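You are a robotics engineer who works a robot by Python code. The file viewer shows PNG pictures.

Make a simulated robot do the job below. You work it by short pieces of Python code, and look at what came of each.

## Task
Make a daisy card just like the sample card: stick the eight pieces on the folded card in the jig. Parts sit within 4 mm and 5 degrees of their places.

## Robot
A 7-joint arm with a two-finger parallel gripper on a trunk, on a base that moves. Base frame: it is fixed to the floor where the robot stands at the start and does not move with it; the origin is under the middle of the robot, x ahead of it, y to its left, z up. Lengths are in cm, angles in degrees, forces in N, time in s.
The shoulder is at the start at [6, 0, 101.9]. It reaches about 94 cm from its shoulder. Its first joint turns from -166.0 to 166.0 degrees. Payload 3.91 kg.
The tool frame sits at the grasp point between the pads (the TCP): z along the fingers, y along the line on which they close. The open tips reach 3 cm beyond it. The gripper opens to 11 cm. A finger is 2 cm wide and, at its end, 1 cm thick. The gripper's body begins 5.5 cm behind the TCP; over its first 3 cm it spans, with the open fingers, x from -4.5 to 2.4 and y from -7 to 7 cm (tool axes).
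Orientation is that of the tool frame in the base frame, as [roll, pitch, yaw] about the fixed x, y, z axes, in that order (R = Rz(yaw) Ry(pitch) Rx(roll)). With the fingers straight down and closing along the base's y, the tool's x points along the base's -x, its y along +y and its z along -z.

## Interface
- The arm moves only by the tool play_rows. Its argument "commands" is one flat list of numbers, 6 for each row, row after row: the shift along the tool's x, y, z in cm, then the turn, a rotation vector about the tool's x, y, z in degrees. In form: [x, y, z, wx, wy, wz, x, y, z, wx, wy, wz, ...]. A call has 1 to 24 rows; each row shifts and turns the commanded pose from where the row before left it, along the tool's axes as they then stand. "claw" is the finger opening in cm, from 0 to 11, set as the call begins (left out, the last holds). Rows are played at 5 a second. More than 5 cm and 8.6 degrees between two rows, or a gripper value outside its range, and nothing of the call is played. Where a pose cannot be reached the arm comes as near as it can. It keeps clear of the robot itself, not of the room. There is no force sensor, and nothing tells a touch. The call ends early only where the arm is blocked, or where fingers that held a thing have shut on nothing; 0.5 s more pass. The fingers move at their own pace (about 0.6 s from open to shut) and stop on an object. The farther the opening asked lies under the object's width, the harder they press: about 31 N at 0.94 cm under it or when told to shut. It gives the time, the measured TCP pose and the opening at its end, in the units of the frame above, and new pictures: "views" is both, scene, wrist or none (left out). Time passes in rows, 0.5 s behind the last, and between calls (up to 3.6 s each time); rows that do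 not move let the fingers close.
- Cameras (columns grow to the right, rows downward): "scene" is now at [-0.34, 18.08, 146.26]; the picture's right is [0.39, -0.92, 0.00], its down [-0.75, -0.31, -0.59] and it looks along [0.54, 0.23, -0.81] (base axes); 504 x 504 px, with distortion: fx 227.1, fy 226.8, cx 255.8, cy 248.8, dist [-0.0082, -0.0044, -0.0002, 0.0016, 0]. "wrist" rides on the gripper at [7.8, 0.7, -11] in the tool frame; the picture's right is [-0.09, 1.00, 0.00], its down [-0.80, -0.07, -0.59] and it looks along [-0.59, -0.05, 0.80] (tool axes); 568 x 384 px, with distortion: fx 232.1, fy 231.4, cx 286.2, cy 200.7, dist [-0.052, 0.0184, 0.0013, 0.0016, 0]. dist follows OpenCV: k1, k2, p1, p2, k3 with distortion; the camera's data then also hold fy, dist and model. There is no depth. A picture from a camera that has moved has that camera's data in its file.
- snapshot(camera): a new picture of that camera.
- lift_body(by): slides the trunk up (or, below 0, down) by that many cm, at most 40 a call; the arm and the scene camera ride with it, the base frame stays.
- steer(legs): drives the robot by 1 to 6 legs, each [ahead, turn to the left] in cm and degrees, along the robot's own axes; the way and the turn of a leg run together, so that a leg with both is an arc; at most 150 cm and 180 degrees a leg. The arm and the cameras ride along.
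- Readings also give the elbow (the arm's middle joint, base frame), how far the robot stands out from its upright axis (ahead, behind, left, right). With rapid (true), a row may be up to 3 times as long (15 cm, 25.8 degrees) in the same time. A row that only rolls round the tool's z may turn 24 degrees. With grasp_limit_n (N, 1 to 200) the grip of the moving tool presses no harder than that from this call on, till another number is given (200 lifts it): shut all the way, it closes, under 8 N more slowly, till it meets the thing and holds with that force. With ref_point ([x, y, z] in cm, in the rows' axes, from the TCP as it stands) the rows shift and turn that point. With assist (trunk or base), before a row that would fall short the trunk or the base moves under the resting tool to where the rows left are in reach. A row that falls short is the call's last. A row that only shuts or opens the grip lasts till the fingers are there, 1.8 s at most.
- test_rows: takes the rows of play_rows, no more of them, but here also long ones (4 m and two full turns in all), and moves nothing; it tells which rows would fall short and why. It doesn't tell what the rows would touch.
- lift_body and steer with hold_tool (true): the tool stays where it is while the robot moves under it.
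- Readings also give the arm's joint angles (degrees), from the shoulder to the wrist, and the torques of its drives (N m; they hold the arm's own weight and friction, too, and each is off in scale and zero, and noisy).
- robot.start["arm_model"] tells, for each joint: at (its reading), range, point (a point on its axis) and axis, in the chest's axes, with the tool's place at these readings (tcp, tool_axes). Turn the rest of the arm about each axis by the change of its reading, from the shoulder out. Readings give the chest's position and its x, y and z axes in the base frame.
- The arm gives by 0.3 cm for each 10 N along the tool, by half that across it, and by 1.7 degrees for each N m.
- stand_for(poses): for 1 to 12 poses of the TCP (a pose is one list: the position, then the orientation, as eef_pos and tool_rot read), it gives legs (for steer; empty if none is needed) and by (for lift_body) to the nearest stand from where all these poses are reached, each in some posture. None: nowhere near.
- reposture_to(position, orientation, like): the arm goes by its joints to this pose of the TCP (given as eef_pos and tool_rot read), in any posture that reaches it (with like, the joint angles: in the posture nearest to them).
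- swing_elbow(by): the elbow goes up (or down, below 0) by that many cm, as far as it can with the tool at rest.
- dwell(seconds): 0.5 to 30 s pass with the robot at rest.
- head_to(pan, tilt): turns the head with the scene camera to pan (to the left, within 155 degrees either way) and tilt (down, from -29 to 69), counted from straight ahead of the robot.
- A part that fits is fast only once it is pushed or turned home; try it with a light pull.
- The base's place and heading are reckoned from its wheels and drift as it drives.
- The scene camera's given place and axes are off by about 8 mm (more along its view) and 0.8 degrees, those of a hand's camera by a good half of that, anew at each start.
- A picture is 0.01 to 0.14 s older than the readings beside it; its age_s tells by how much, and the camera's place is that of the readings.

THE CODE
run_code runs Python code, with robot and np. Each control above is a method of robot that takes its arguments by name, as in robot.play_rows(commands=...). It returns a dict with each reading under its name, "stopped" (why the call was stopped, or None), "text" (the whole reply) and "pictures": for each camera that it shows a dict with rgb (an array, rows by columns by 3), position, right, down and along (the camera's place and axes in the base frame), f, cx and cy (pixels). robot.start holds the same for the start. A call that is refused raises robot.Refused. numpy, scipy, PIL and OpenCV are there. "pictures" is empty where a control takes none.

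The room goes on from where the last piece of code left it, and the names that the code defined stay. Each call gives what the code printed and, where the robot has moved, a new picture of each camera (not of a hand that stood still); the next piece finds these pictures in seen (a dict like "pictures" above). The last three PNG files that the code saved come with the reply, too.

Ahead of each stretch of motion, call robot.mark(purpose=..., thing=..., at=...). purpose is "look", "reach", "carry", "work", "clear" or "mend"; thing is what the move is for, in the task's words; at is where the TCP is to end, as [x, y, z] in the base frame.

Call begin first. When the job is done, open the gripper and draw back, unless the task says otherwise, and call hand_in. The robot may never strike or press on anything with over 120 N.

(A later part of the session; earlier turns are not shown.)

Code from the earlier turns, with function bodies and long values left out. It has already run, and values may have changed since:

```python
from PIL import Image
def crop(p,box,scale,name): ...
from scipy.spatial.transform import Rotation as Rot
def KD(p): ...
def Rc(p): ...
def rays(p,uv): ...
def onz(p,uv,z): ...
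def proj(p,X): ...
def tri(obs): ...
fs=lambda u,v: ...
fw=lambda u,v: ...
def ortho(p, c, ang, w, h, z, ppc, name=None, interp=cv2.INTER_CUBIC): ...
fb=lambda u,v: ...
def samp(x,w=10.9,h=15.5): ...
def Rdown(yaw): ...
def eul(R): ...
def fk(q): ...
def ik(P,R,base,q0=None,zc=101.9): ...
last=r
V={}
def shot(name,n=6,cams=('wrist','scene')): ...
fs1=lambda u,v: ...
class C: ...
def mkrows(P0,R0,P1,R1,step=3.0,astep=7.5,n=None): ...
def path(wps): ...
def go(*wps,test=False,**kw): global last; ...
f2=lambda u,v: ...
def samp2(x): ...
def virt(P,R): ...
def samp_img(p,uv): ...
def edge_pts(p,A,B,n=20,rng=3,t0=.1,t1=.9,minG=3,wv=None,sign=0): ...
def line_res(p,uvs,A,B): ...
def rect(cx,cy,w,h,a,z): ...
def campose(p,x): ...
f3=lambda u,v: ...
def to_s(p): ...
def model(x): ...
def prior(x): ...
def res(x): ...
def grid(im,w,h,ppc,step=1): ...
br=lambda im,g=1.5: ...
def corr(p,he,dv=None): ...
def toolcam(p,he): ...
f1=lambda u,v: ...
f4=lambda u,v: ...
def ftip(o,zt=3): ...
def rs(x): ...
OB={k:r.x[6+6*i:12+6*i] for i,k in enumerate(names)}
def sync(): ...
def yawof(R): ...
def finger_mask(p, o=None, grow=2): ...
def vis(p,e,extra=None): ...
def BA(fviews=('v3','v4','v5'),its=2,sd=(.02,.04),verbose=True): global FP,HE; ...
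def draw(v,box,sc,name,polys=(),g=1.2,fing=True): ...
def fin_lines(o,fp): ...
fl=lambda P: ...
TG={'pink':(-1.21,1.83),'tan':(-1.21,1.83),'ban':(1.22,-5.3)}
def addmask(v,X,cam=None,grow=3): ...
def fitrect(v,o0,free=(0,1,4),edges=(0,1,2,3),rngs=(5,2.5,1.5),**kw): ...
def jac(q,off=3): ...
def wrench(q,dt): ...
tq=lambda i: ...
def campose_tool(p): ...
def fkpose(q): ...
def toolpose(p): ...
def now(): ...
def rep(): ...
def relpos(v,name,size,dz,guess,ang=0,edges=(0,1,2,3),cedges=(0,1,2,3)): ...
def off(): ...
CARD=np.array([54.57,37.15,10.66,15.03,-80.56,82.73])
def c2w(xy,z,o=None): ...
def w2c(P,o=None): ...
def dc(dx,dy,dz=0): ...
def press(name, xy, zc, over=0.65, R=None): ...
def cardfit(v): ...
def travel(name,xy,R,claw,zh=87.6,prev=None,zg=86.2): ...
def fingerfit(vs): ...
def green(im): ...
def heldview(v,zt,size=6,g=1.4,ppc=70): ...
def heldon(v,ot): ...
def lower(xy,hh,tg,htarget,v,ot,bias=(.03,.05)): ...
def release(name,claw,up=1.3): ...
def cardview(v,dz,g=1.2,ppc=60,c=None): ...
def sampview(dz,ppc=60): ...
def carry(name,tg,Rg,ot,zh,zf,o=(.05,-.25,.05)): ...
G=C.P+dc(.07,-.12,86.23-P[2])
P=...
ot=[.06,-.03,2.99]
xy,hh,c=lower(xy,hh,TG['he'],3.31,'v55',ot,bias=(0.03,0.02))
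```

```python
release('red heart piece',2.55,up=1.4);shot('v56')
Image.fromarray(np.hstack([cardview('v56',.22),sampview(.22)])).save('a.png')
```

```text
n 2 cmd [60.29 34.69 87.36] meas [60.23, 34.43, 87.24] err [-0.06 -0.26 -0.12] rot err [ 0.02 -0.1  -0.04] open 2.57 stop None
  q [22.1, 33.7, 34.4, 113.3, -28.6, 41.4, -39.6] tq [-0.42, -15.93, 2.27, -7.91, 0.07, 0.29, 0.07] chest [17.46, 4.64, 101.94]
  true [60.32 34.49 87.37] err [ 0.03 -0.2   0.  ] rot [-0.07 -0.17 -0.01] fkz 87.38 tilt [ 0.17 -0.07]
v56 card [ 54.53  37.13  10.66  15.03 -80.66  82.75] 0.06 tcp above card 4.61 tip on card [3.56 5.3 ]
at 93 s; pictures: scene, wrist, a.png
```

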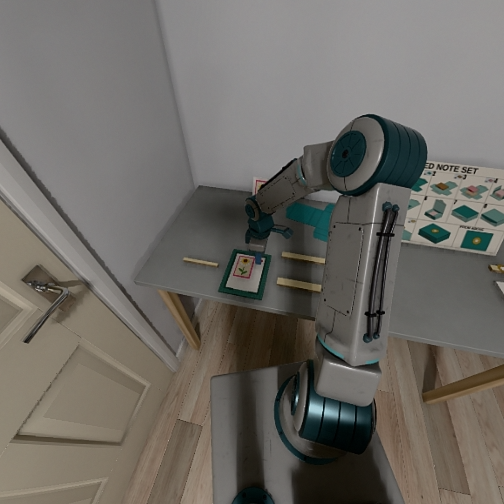

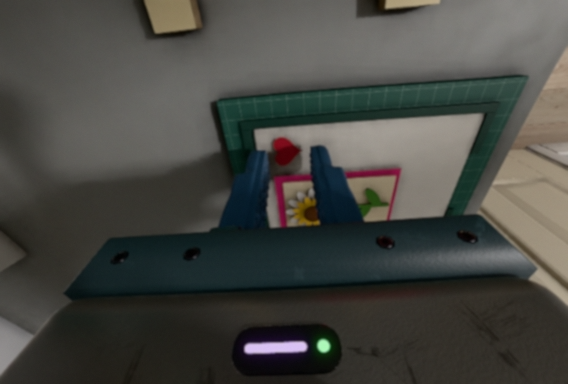

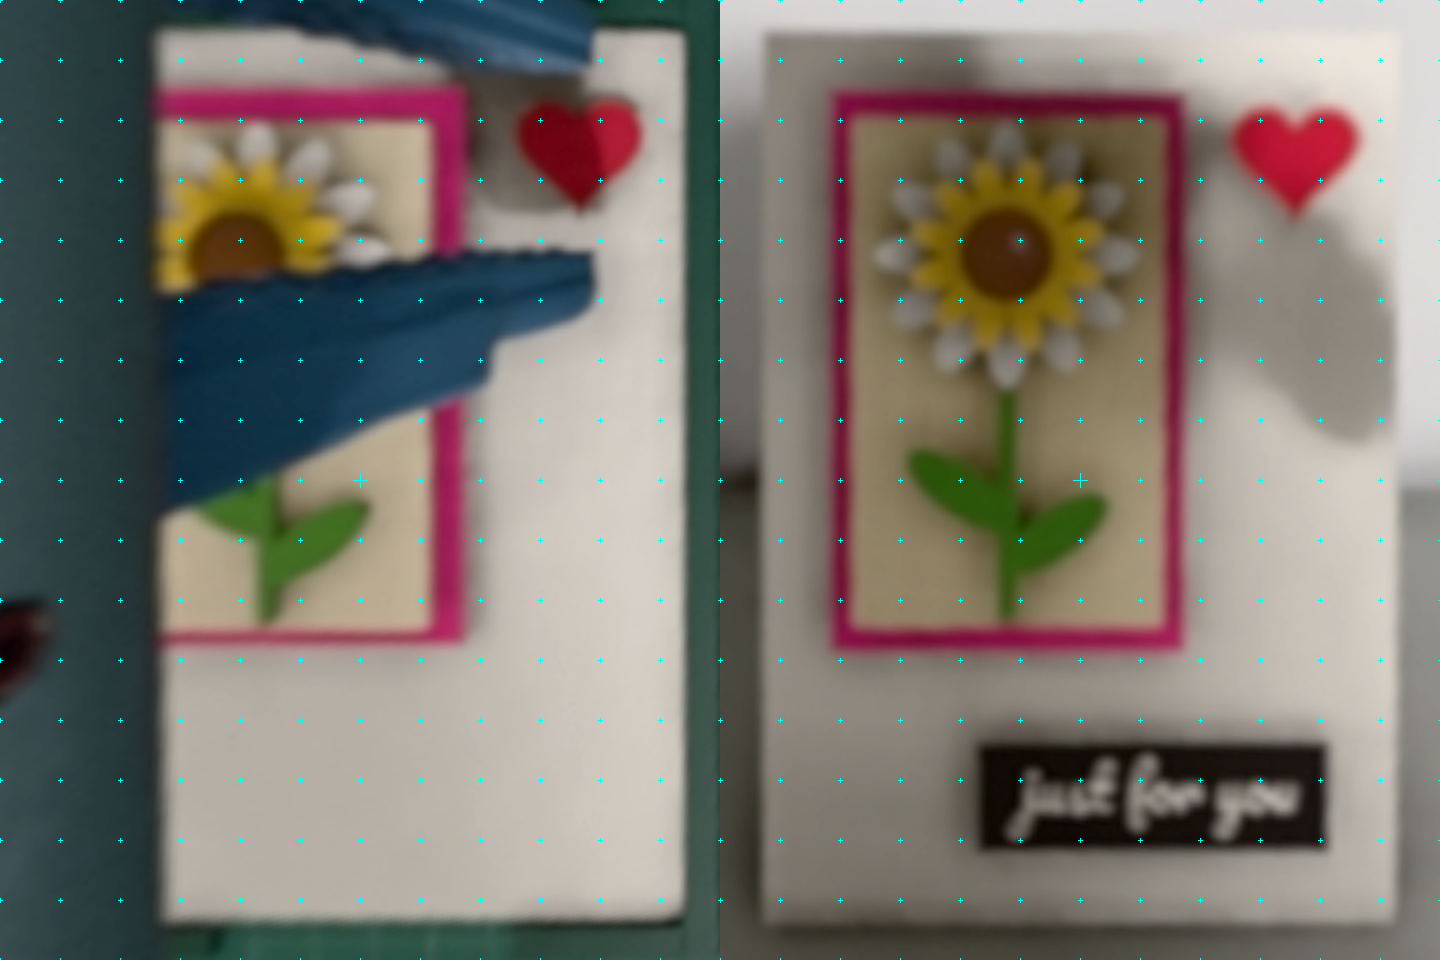

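```python
CARD[:2]=[54.56,37.12]
t0=press('red heart',c2w((3.64,5.45),0),82.78+3.45)
shot('v57');Image.fromarray(cardview('v57',.22)).save('a.png')
if wrench(last['joint angles'],tq(-1)-t0)[0][2]>11:
    Rg=Rdown(OB['ban'][4]+180.1)
    travel('"just for you" banner piece',[58.05,8.0],Rg,7.3,zh=87.6,prev='red heart piece')
    w=shot('v58');P,R=toolpose(w)
    Image.fromarray(heldview('v58',P[2]-83.35,9,ppc=100,g=1.6)).save('b.png')
```

```text
n 9 cmd [60.5  34.62 85.58] meas [60.26, 34.31, 86.11] err [-0.24 -0.31  0.53] rot err [-0.03 -0.41  0.06] open 0.01 stop None
  q [21.2, 35.1, 33.1, 113.2, -29.8, 40.1, -38.9] tq [-0.86, -11.32, 0.84, -3.29, 0.03, -0.14, 0.09] chest [17.24, 4.55, 102.0]
  true [60.56 34.42 86.17] err [ 0.06 -0.21  0.59] rot [-0.11 -0.36  0.02] fkz 86.14 tilt [ 0.36 -0.11]
  wrench [ 5.66  3.64 13.37 -1.15  1.65  0.01]
v57 card [ 54.59  37.09  10.66  15.03 -80.6   82.74] 0.09 tcp above card 3.42 tip on card [3.62 5.48]
n 1 cmd [60.5  34.62 87.58] meas [60.48, 34.38, 87.67] err [-0.02 -0.24  0.09] rot err [-0.06 -0.21  0.06] open 0.01 stop None
  q [22.2, 33.6, 34.4, 112.7, -28.2, 41.9, -40.3] tq [-0.78, -16.16, 2.05, -8.0, 0.01, 0.14, 0.12] chest [17.4, 4.61, 101.97]
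n 10 cmd [58.05  8.   87.6 ] meas [57.84, 7.78, 87.63] err [-0.21 -0.22  0.03] rot err [0.39 0.07 0.26] open 7.3 stop None
  q [63.0, 21.6, 36.7, 133.6, -24.3, 31.0, -76.5] tq [-0.92, -12.28, 0.85, -6.46, -0.01, 0.05, 0.12] chest [17.37, 4.6, 102.0]
  true [57.96  7.78 87.61] err [-0.09 -0.22  0.01] rot [ 0.42 -0.01  0.18] fkz 87.59 tilt [0.01 0.42]
at 98 s; pictures: scene, wrist, a.png, b.png
```

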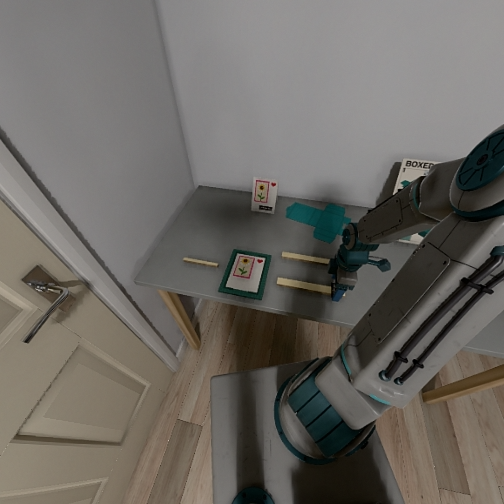

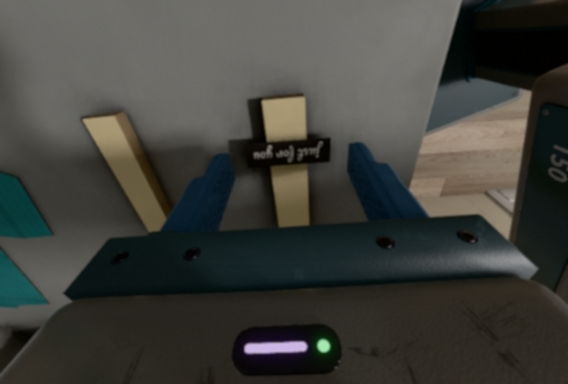

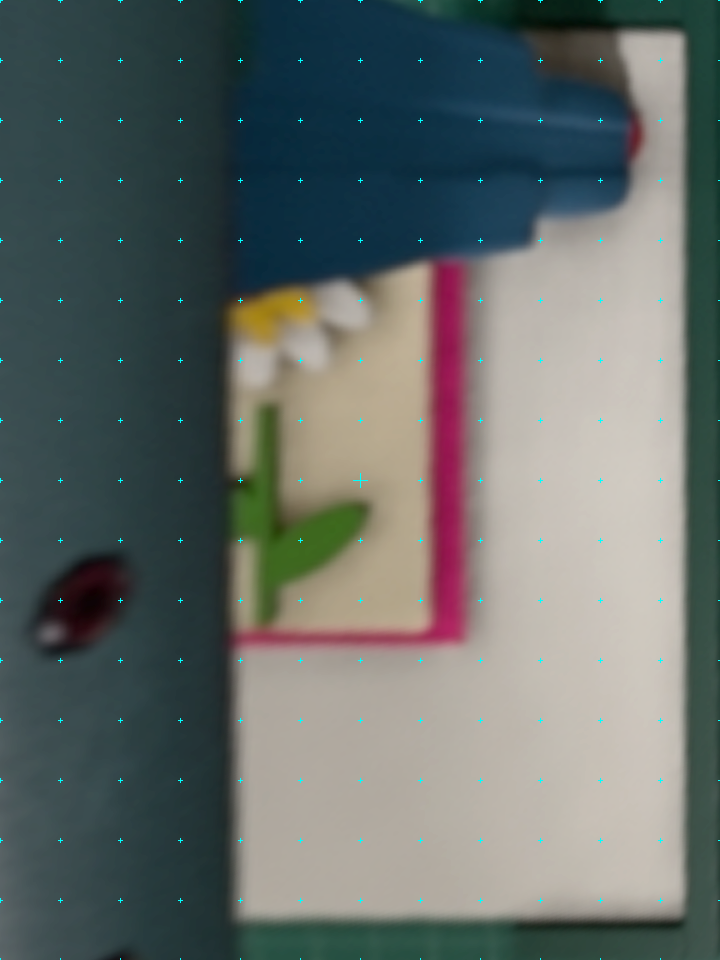

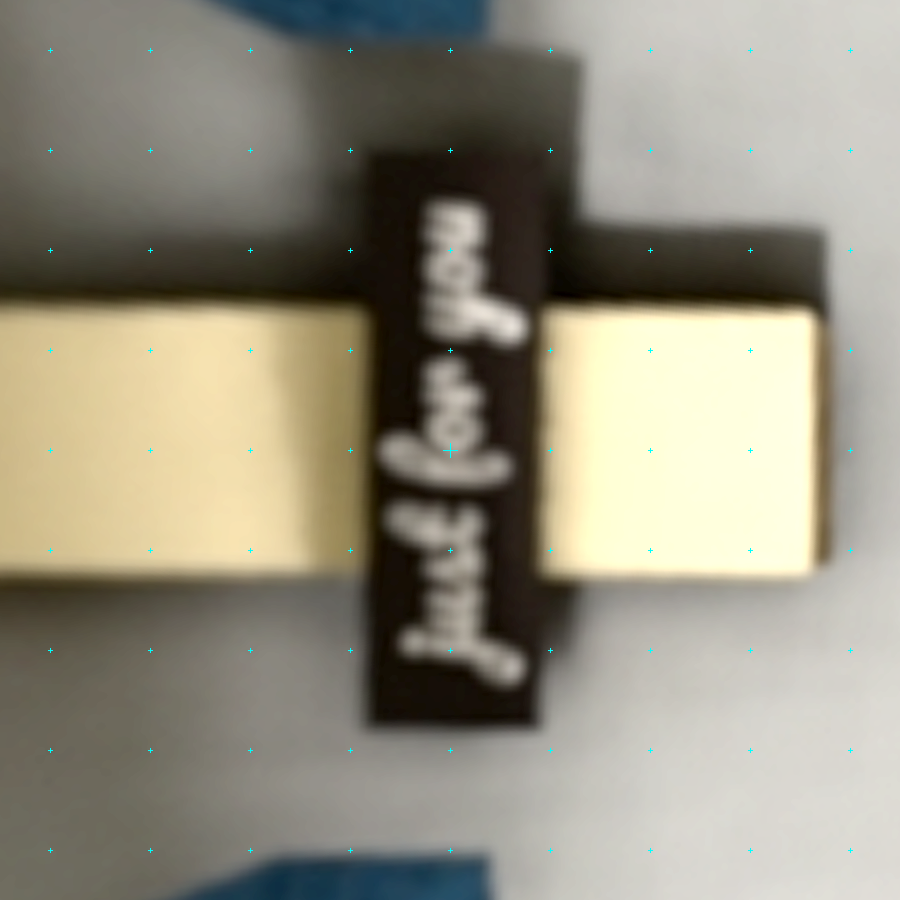

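```python
P,R=now()
G=C.P+dc(.08,.11,86.24-P[2])
go((G,Rot.from_rotvec([-.15,0,-.3],degrees=True).as_matrix()@C.R,dict(n=3)));rep()
shot('v59');P,R=now()
if P[2]<86.36:
    go((C.P,None),claw=4.8,grasp_limit_n=5);rep()
    w=shot('v60');P,R=toolpose(w);zt=P[2]-83.36;print(zt)
    Image.fromarray(np.hstack([heldview(v,zt,8,ppc=80,g=1.7) for v in ('v59','v60')])).save('b.png')
```

```text
n 3 cmd [58.17  7.94 86.23] meas [58.06, 7.74, 85.93] err [-0.11 -0.2  -0.3 ] rot err [ 0.07 -0.12 -0.04] open 7.3 stop None
  q [60.0, 23.6, 33.8, 133.8, -27.5, 28.8, -73.0] tq [-0.83, -13.04, 0.99, -5.76, -0.02, 0.06, 0.14] chest [17.4, 4.59, 102.0]
  true [58.15  7.8  86.11] err [-0.03 -0.13 -0.12] rot [ 0.11 -0.19 -0.02] fkz 86.12 tilt [ 0.18 -0.04]
n 1 cmd [58.17  7.94 86.23] meas [58.14, 7.76, 85.98] err [-0.03 -0.18 -0.25] rot err [ 0.07 -0.12 -0.04] open 5.75 stop None
  q [59.9, 23.7, 33.7, 133.7, -27.6, 28.9, -72.9] tq [-0.72, -12.39, 1.24, -6.15, 0.02, 0.2, 0.1] chest [17.38, 4.59, 102.0]
  true [58.19  7.8  86.08] err [ 0.02 -0.14 -0.15] rot [ 0.09 -0.17 -0.  ] fkz 86.08 tilt [ 0.17 -0.06]
2.7248352167985246
at 101 s; pictures: scene, wrist, b.png
```

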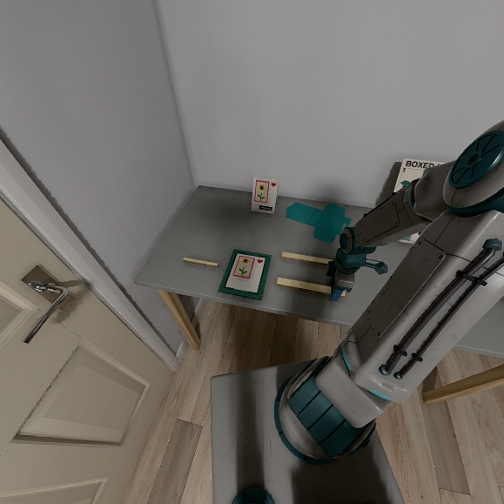

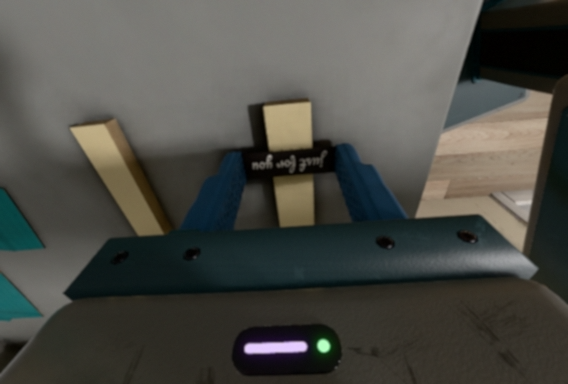

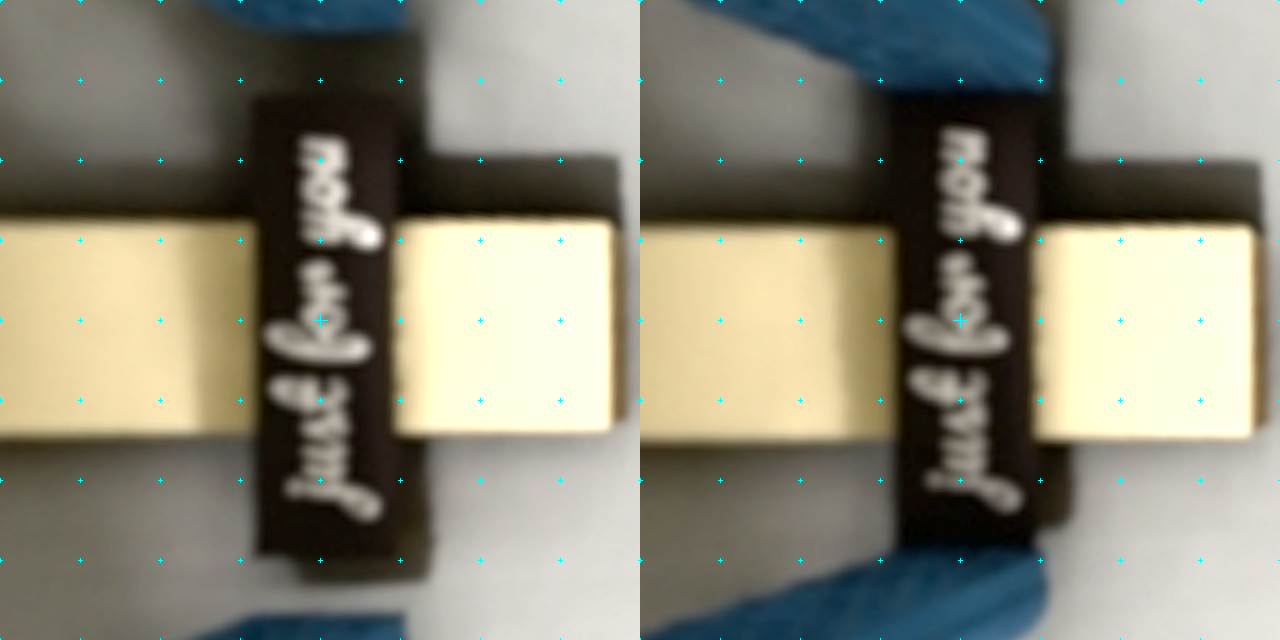

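```python
ot=[.01,0,2.74]
carry('"just for you" banner piece',TG['ban'],Rdown(CARD[4]+90.1),ot,87.1,86.1,o=(.05,-.22,.0))
shot('v61');xy,hh,c=heldon('v61',ot)
P,R=toolpose(V['v61'])
h,e=fitrect('v61',[*(P+R@ot)[:2],5.8,1.78,c[4],P[2]-2.74],free=(0,1,3,4),edges=(0,2),rngs=(2,1.5));print(h,e,w2c(h,c),h[4]-c[4])
draw('v61',(130,30,450,230),4,'a.png',[rect(*c),rect(*h)])
Image.fromarray(np.hstack([heldview(v,2.74,8,ppc=80,g=1.4) for v in ('v60','v61')])).save('b.png')
```

```text
n 15 cmd [49.49 35.27 87.1 ] meas [49.45, 34.96, 86.92] err [-0.04 -0.31 -0.18] rot err [-0.12  0.08  0.06] open 5.75 stop None
  q [1.9, 22.9, 19.6, 128.2, -14.7, 31.0, 49.5] tq [-0.52, -13.88, 0.85, -6.44, 0.1, 0.07, 0.07] chest [17.37, 4.59, 101.96]
  true [49.57 35.08 87.  ] err [ 0.08 -0.19 -0.1 ] rot [-0.07  0.08  0.12] fkz 87.01 tilt [-0.08 -0.07]
v61 card [ 54.77  37.01  10.66  15.03 -80.49  82.85] 0.5 tcp above card 4.15 tip on card [ 1.05 -5.46]
  held piece over card at [ 1.05 -5.47] yaw diff -89.85
[ 49.77  33.81   5.8    1.8  -79.78  84.26] 0.10037262952924828 [ 2.33 -5.46] 0.7078639424704818
at 104 s; pictures: scene, wrist, a.png, b.png
```

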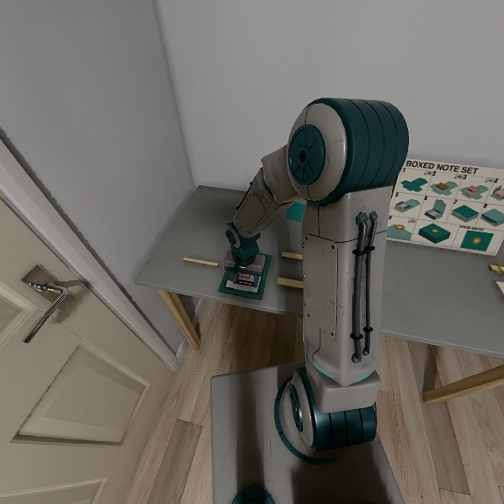

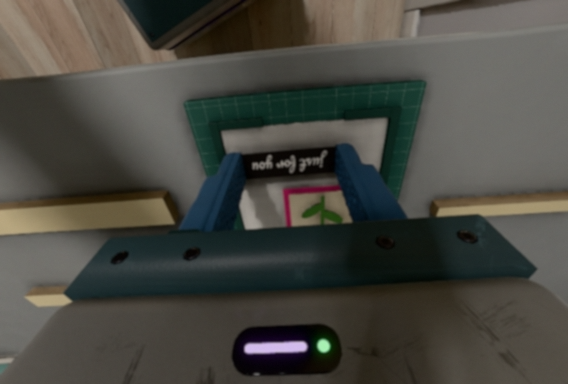

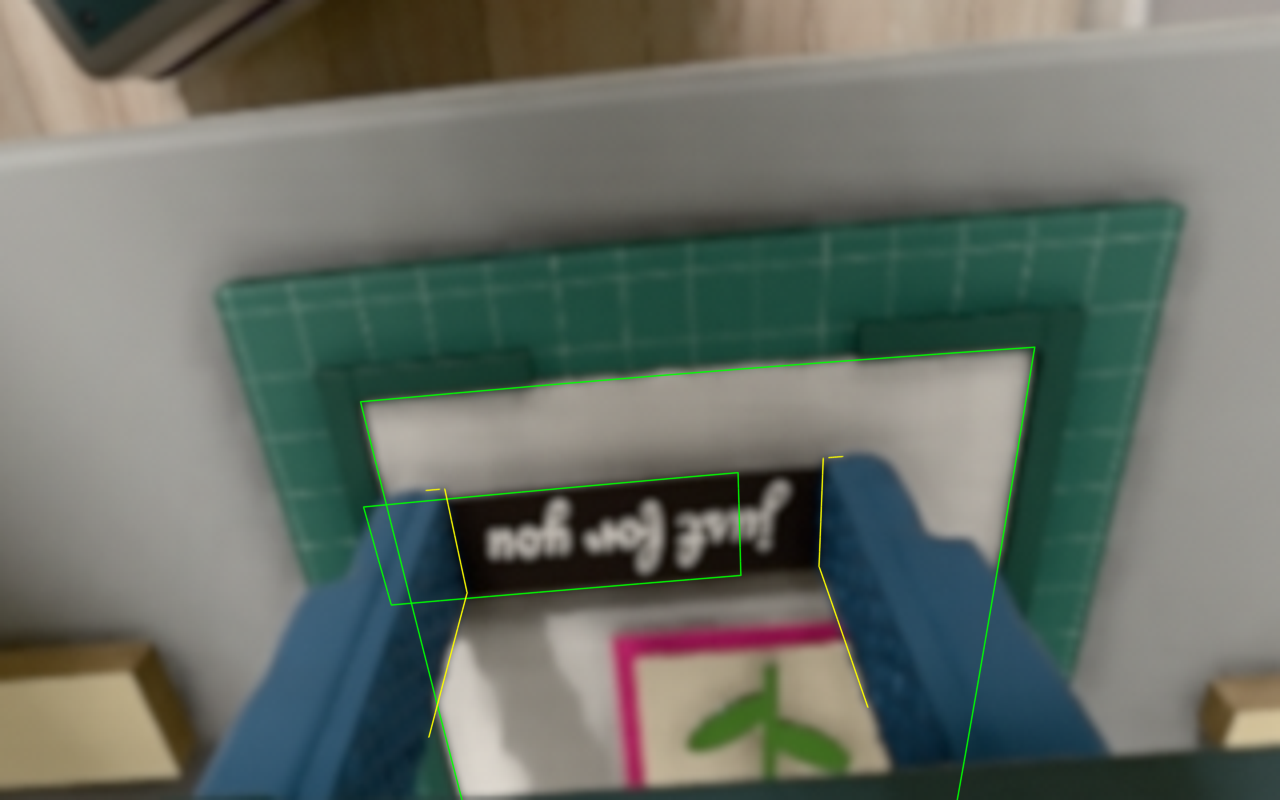

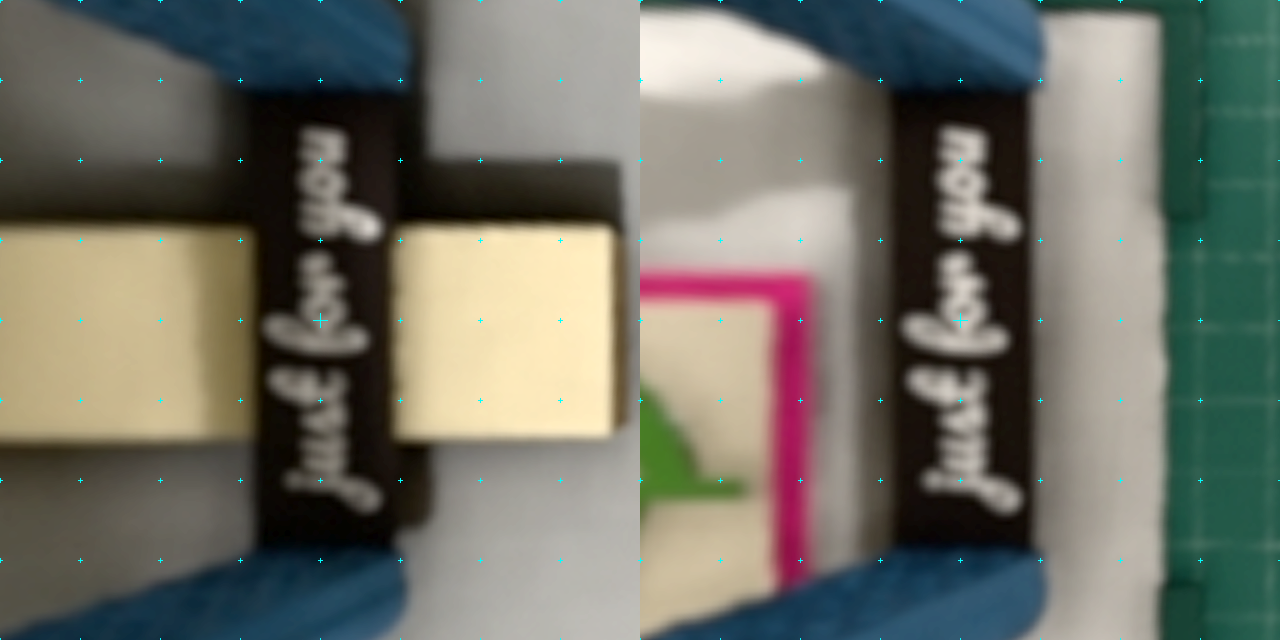

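```python
def refit(v):
    c=cardfit(v)
    p,e=fitrect(v,[*c2w((-1.2,1.89),0,c)[:2],5.83,9.26,c[4]+.15,c[5]+.18],free=(0,1),edges=(0,1),rngs=(3,1.5),wv=np.array([0,1,0.]),sign=1)
    t,e2=fitrect(v,[*c2w((-1.21,1.78),0,c)[:2],5.07,8.37,c[4]-.1,c[5]+.44],free=(0,1),edges=(0,1),rngs=(3,1.5),wv=np.array([0,1,0.]),sign=-1)
    print('  pink',w2c(p,c),round(e,2),'tan',w2c(t,c),round(e2,2));return c
c=refit('v61')
Image.fromarray(np.hstack([cardview('v61',.0,c=c),cardview('v61',.66,c=c)])).save('a.png')
```

```text
v61 card [ 54.77  37.01  10.66  15.03 -80.49  82.85] 0.5 tcp above card 4.15 tip on card [ 1.05 -5.46]
  pink [-1.22  1.89] 0.17 tan [-1.2   1.74] 0.13
at 104 s; pictures: a.png
```

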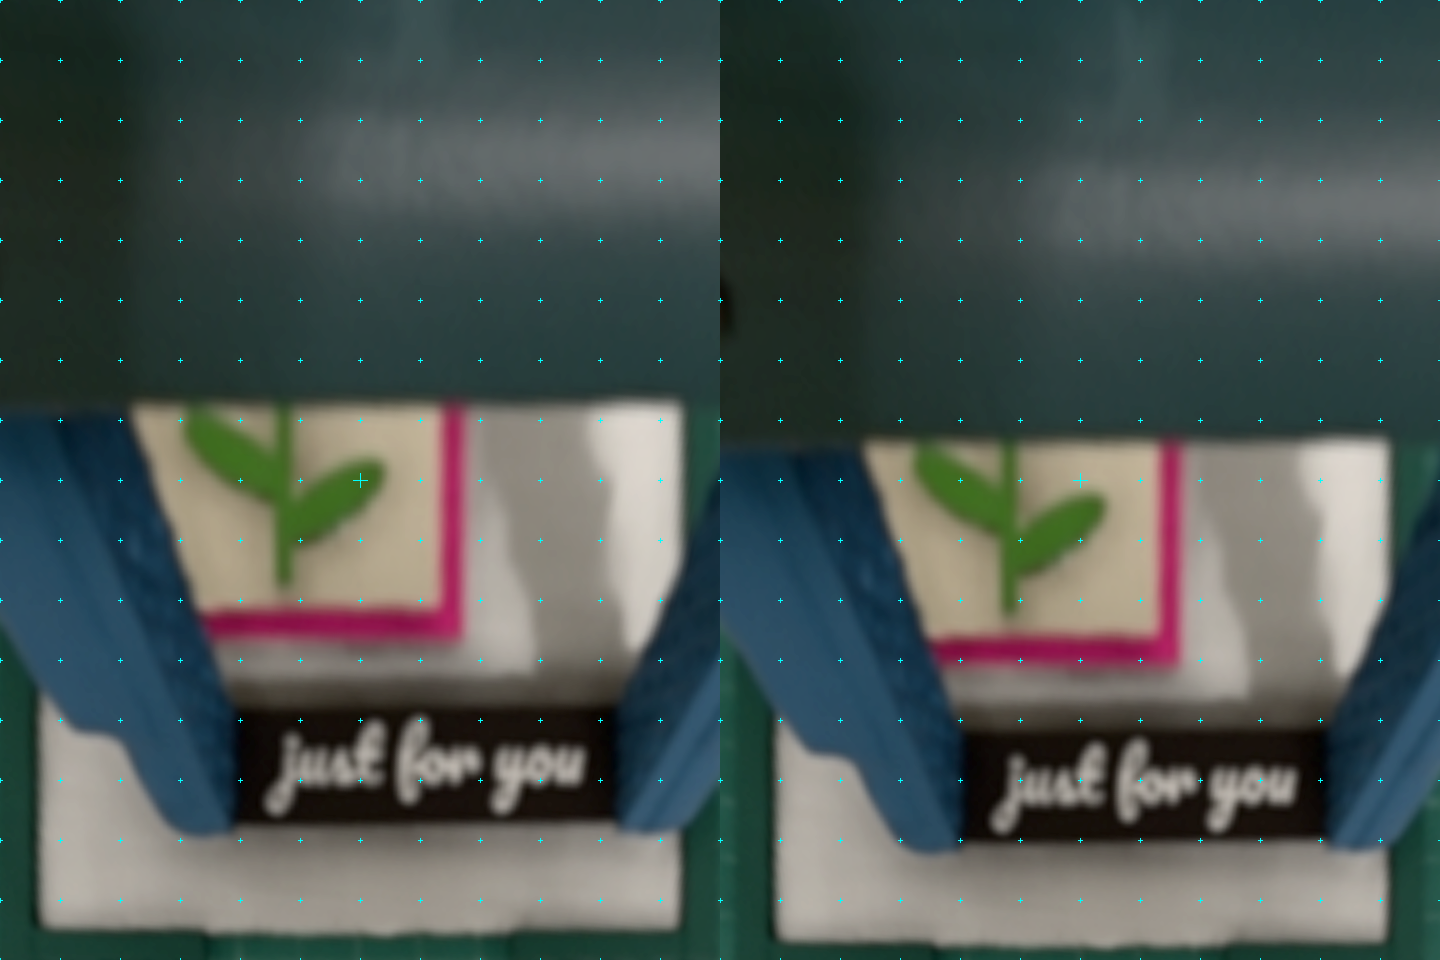

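```python
xy,hh,c=lower(xy,hh,(1.19,-5.3),3.3,'v62',ot,bias=(0,0))
print(wrench(last['joint angles'],tq(-1)-tq(-2))[0]);refit('v62')
draw('v62',(130,30,450,230),4,'a.png',[rect(*c)])
```

```text
n 3 cmd [49.68 35.15 86.25] meas [49.7, 35.03, 86.07] err [ 0.02 -0.12 -0.18] rot err [-0.12  0.08  0.06] open 5.75 stop None
  q [1.5, 24.0, 18.9, 128.3, -15.3, 29.8, 49.8] tq [-0.84, -14.22, 0.47, -6.25, 0.01, 0.16, 0.13] chest [17.39, 4.61, 101.96]
  true [49.72 35.03 86.18] err [ 0.04 -0.13 -0.07] rot [-0.06  0.05  0.12] fkz 86.21 tilt [-0.05 -0.06]
v62 card [ 54.77  37.02  10.66  15.03 -80.58  82.78] 0.49 tcp above card 3.4 tip on card [ 1.14 -5.31]
  held piece over card at [ 1.14 -5.32] yaw diff -89.77
[ 0.5   0.64 -0.33  0.1   0.35  0.07]
v62 card [ 54.77  37.02  10.66  15.03 -80.58  82.78] 0.49 tcp above card 3.4 tip on card [ 1.14 -5.31]
  pink [-1.22  1.89] 0.11 tan [-1.2   1.74] 0.11
at 105 s; pictures: scene, wrist, a.png
```

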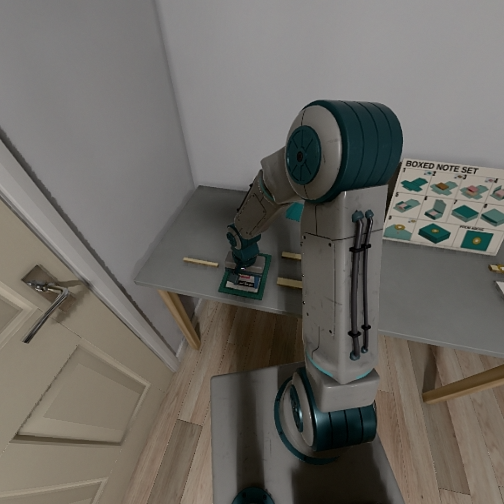

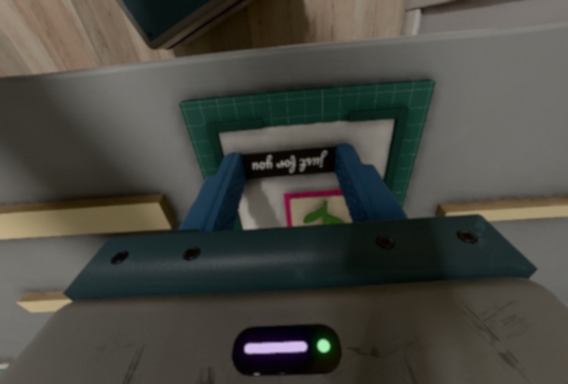

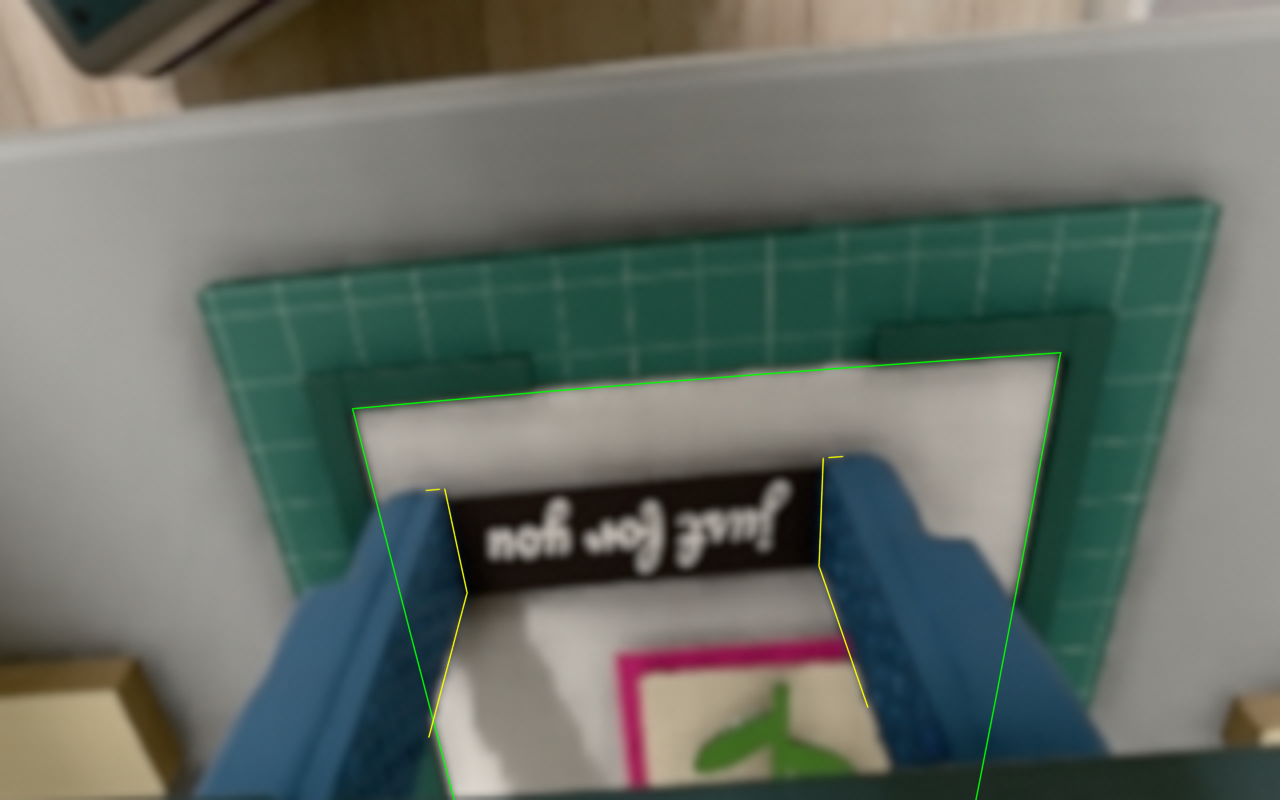

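```python
release('"just for you" banner piece',6.3,up=1.3);shot('v63');c=refit('v63')
h,e=fitrect('v63',[*c2w(TG['ban'],0,c)[:2],5.8,1.78,c[4],c[5]+.18],free=(0,1,2,3,4),rngs=(3,1.5));print(h,e,w2c(h,c),h[4]-c[4])
Image.fromarray(np.hstack([cardview('v63',.22,c=c),sampview(.22)])).save('a.png')
```

```text
n 2 cmd [49.68 35.15 87.55] meas [49.63, 35.01, 87.5] err [-0.05 -0.14 -0.05] rot err [-0.12  0.08  0.06] open 6.3 stop None
  q [2.3, 22.2, 19.8, 127.9, -14.0, 31.9, 48.7] tq [-0.67, -13.15, 0.57, -7.03, 0.04, 0.22, 0.1] chest [17.37, 4.6, 101.96]
  true [49.71 35.05 87.57] err [ 0.03 -0.11  0.02] rot [-0.05  0.03  0.11] fkz 87.58 tilt [-0.03 -0.05]
v63 card [ 54.75  37.01  10.66  15.03 -80.67  82.8 ] 0.4 tcp above card 4.76 tip on card [ 1.12 -5.3 ]
  pink [-1.23  1.88] 0.09 tan [-1.21  1.74] 0.11
[ 49.7   35.01   5.78   1.76 -80.04  82.98] 0.09606767313688576 [ 1.15 -5.31] 0.6310460543780607
at 106 s; pictures: scene, wrist, a.png
```

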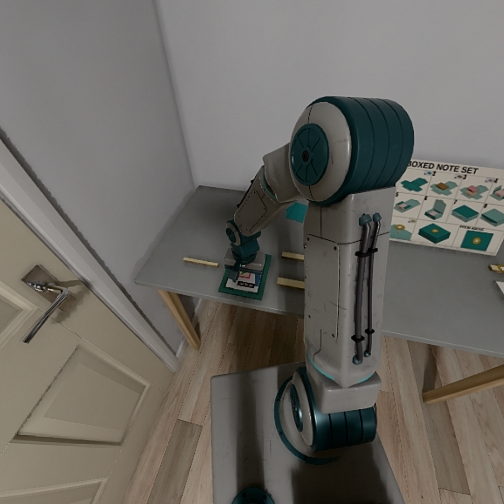

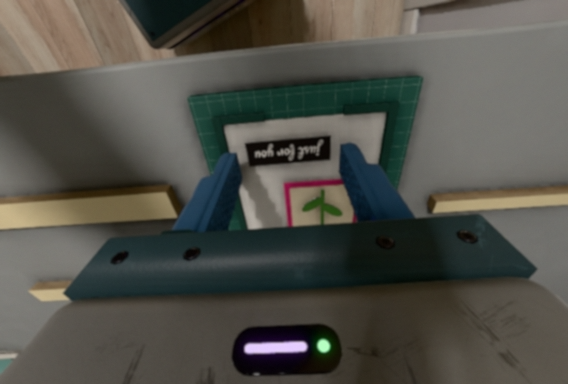

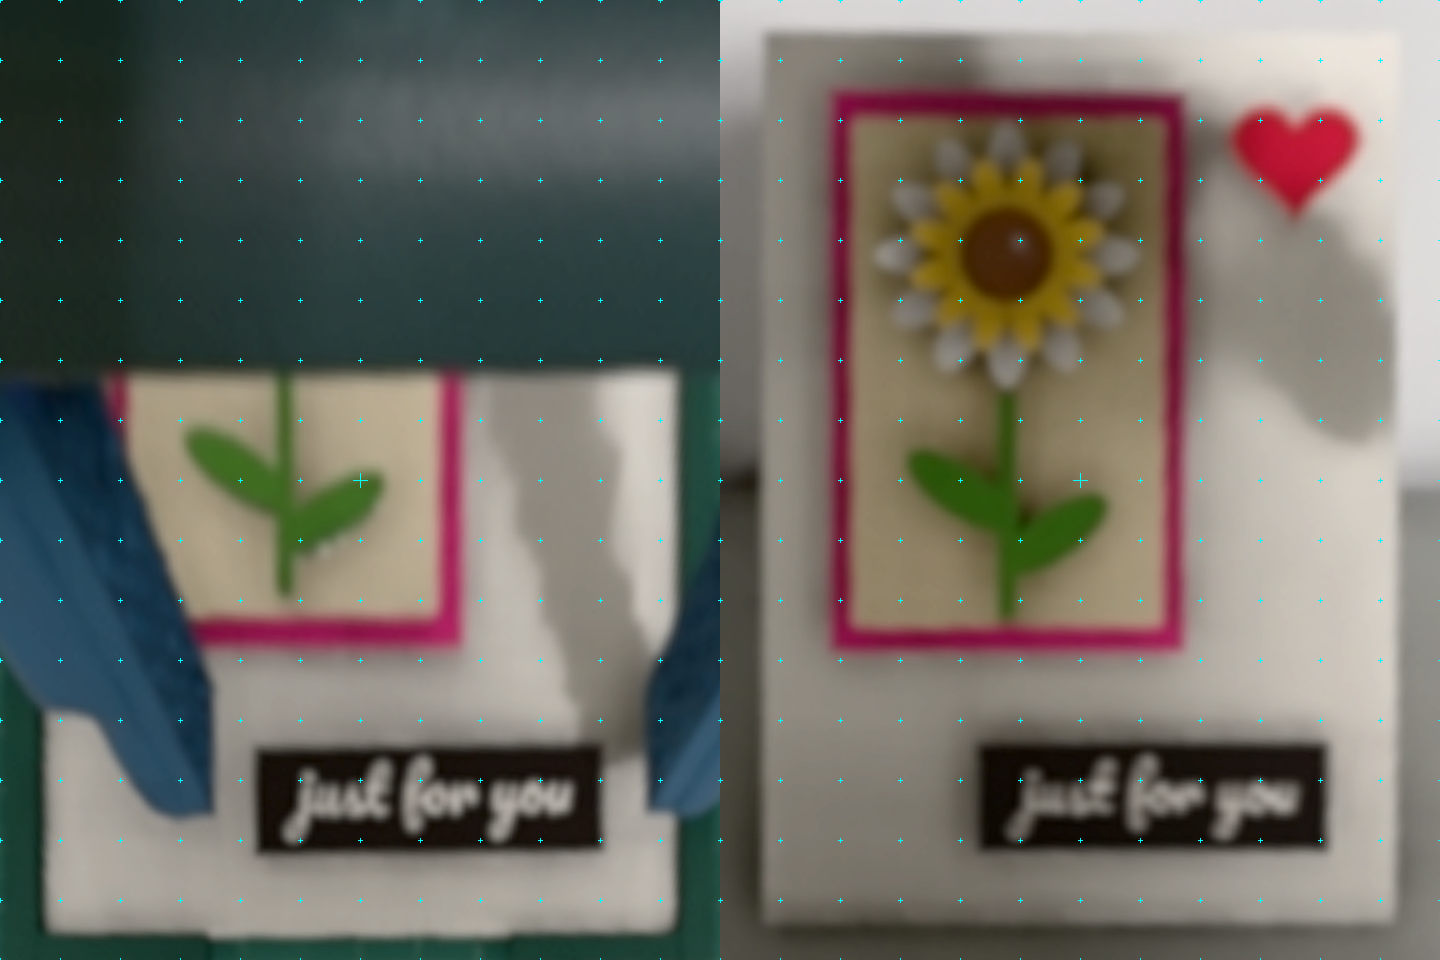

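```python
t0=press('"just for you" banner',h[:2],82.8+3.44,over=.7)
def banfit(v):
    c=refit(v);h,e=fitrect(v,[*c2w((1.15,-5.31),0,c)[:2],5.78,1.76,c[4]+.5,c[5]+.18],free=(0,1,4),rngs=(4,1.5));print('  banner',w2c(h,c),round(h[4]-c[4],2),round(e,2))
shot('v64');banfit('v64')
F=wrench(last['joint angles'],tq(-1)-t0)[0][2]
if F>11:
    robot.mark(purpose='work',thing='light pull on the banner to check that it sticks',at=fl(np.r_[h[:2],86.25]+dc(0,-.25)))
    P1=C.P+[0,0,.53]
    go((P1,None),(P1+dc(0,-.28),None,dict(n=2)));rep();print(wrench(last['joint angles'],tq(-1)-t0)[0])
    shot('v65');banfit('v65')
    a=[np.array(Image.fromarray(br(V[v]['f32'],1.3)).crop((160,70,450,230)).resize((1160,640),Image.BICUBIC)) for v in ('v64','v65') ]
    Image.fromarray(np.vstack(a)).save('a.png')
```

```text
n 9 cmd [49.68 35.12 85.52] meas [49.62, 34.9, 86.23] err [-0.06 -0.22  0.71] rot err [-0.1  -0.02  0.06] open 0.0 stop None
  q [1.2, 24.0, 18.5, 128.3, -15.3, 29.6, 49.8] tq [-0.7, -7.92, 0.28, -2.31, 0.07, -0.27, 0.07] chest [17.34, 4.63, 101.95]
  true [49.77 34.99 86.21] err [ 0.09 -0.13  0.69] rot [-0.   -0.08  0.12] fkz 86.18 tilt [ 0.08 -0.  ]
  wrench [ 4.53  3.98 16.05 -1.42  1.2  -0.04]
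v64 card [ 54.84  37.06  10.66  15.03 -80.61  82.8 ] 0.43 tcp above card 3.41 tip on card [ 1.21 -5.34]
  pink [-275.62    1.15] nan tan [-62.32   1.85] 0.1
  banner [ 1.15 -5.31] 0.7 0.08
n 3 cmd [49.4  35.07 86.05] meas [49.61, 34.9, 86.25] err [ 0.21 -0.17  0.2 ] rot err [ 0.03 -0.2   0.16] open 0.0 stop None
  q [1.2, 23.7, 18.5, 128.5, -15.2, 29.5, 49.7] tq [-1.97, -11.44, 0.7, -1.98, 0.21, 0.99, 0.12] chest [17.47, 4.67, 101.96]
  true [49.73 34.97 86.31] err [ 0.32 -0.11  0.25] rot [ 0.09 -0.19  0.16] fkz 86.3 tilt [0.19 0.09]
[ 8.8   6.22  4.52 -0.92  1.46  0.03]
v65 card [ 54.81  37.04  10.66  15.03 -80.56  82.88] 0.46 tcp above card 3.43 tip on card [ 1.21 -5.34]
  pink [79.13  2.09] nan tan [101.4    1.56] 0.09
  banner [ 1.15 -5.32] 0.64 0.08
at 109 s; pictures: scene, wrist, a.png
```

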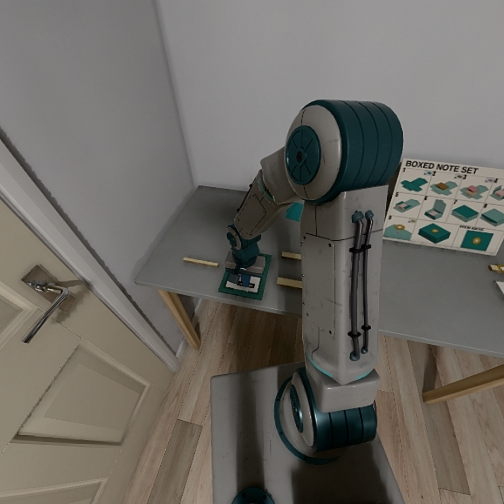

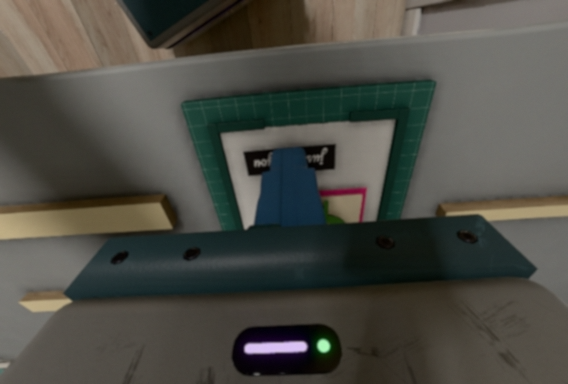

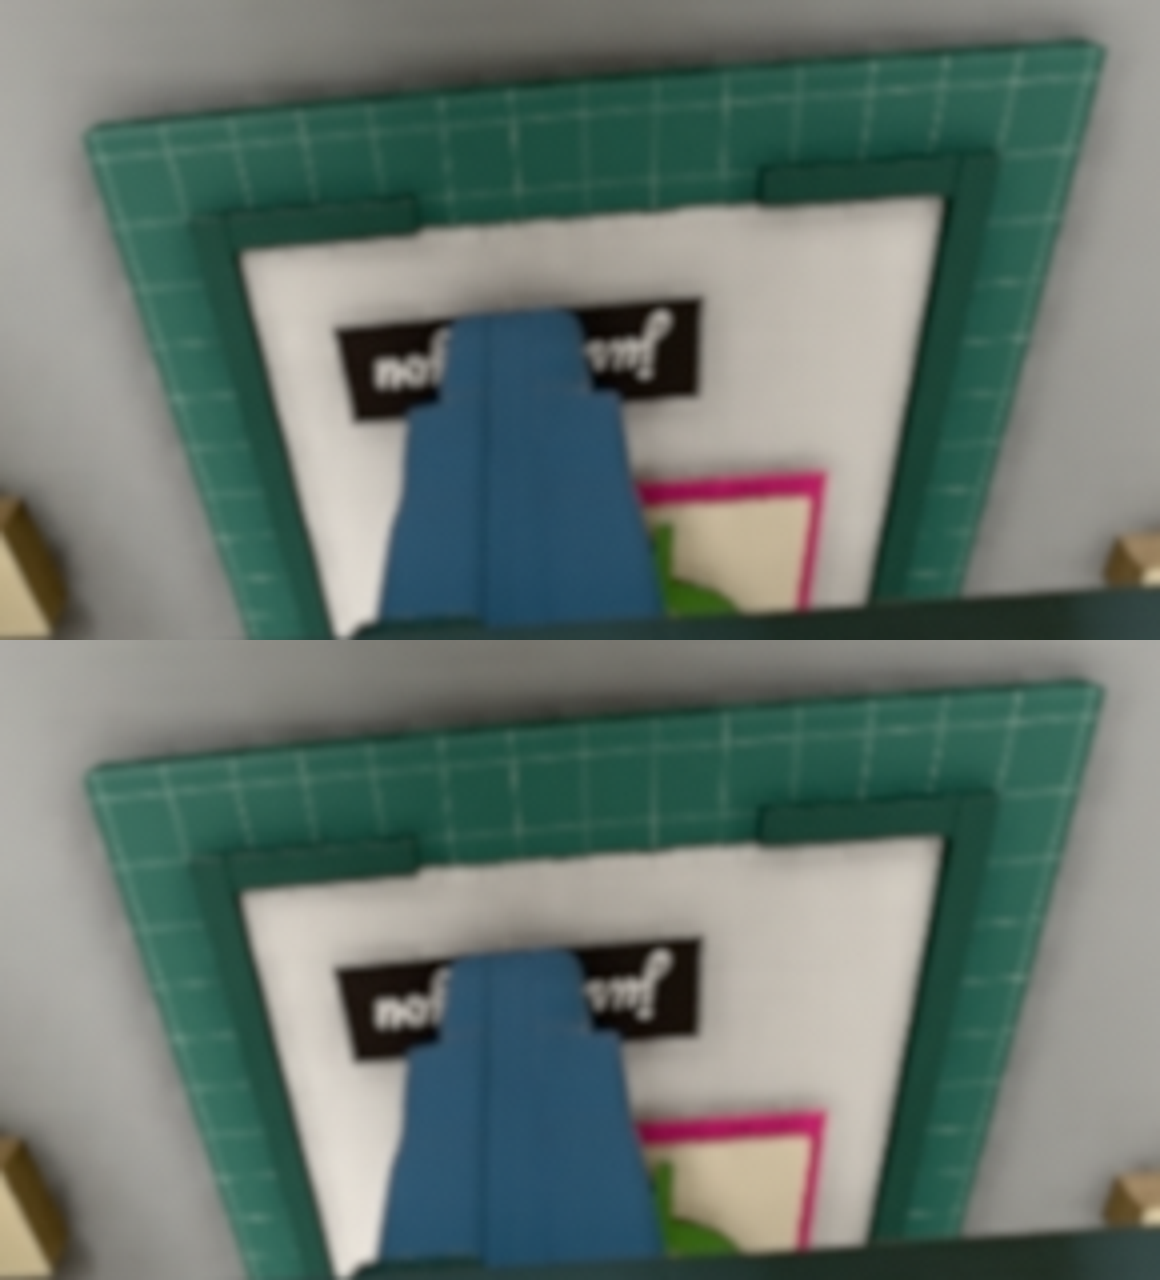

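```python
CARD[:2]=[54.77,37.02];CARD[5]=82.8
B=c2w((-1.27,3.8),0)
robot.mark(purpose='clear',thing='"just for you" banner piece',at=fl(C.P+[.3,0,1.5]))
go((C.P+dc(0,.28,1.5),None))
robot.mark(purpose='reach',thing='brown flower centre piece, for a light pull',at=fl([B[0],B[1],87.1]))
A_=C.P+dc(0,2);A_[2]=88.8
go((A_,None),([B[0]-1.5,B[1]-.1,88.8],None),([B[0]-.05,B[1]+.13,88.3],None),claw=3.0);rep()
w=shot('v66');P,R=toolpose(w);c=cardfit('v66')
Image.fromarray(heldview('v66',P[2]-83.95,6,ppc=140,g=1.3)).save('b.png')
```

```text
n 1 cmd [49.68 35.12 87.55] meas [49.58, 35.04, 87.46] err [-0.1  -0.08 -0.09] rot err [-0.02  0.1   0.06] open 0.0 stop None
  q [2.2, 22.0, 19.6, 128.0, -13.8, 31.8, 48.4] tq [-1.04, -13.57, 0.45, -6.92, -0.01, 0.32, 0.08] chest [17.47, 4.69, 101.96]
n 5 cmd [58.26 39.03 88.3 ] meas [58.36, 38.82, 88.2] err [ 0.1  -0.21 -0.1 ] rot err [-0.03  0.2   0.06] open 2.99 stop None
  q [3.5, 30.7, 18.1, 110.4, -13.9, 41.1, 43.4] tq [-1.03, -17.04, 0.74, -7.96, -0.02, 0.04, 0.16] chest [17.46, 4.68, 101.97]
  true [58.33 38.95 88.34] err [ 0.07 -0.08  0.04] rot [-0.01  0.11  0.09] fkz 88.36 tilt [-0.11 -0.01]
v66 card [ 54.65  36.98  10.66  15.03 -80.68  82.79] 0.07 tcp above card 5.55 tip on card [-1.34  3.95]
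at 111 s; pictures: scene, wrist, b.png
```

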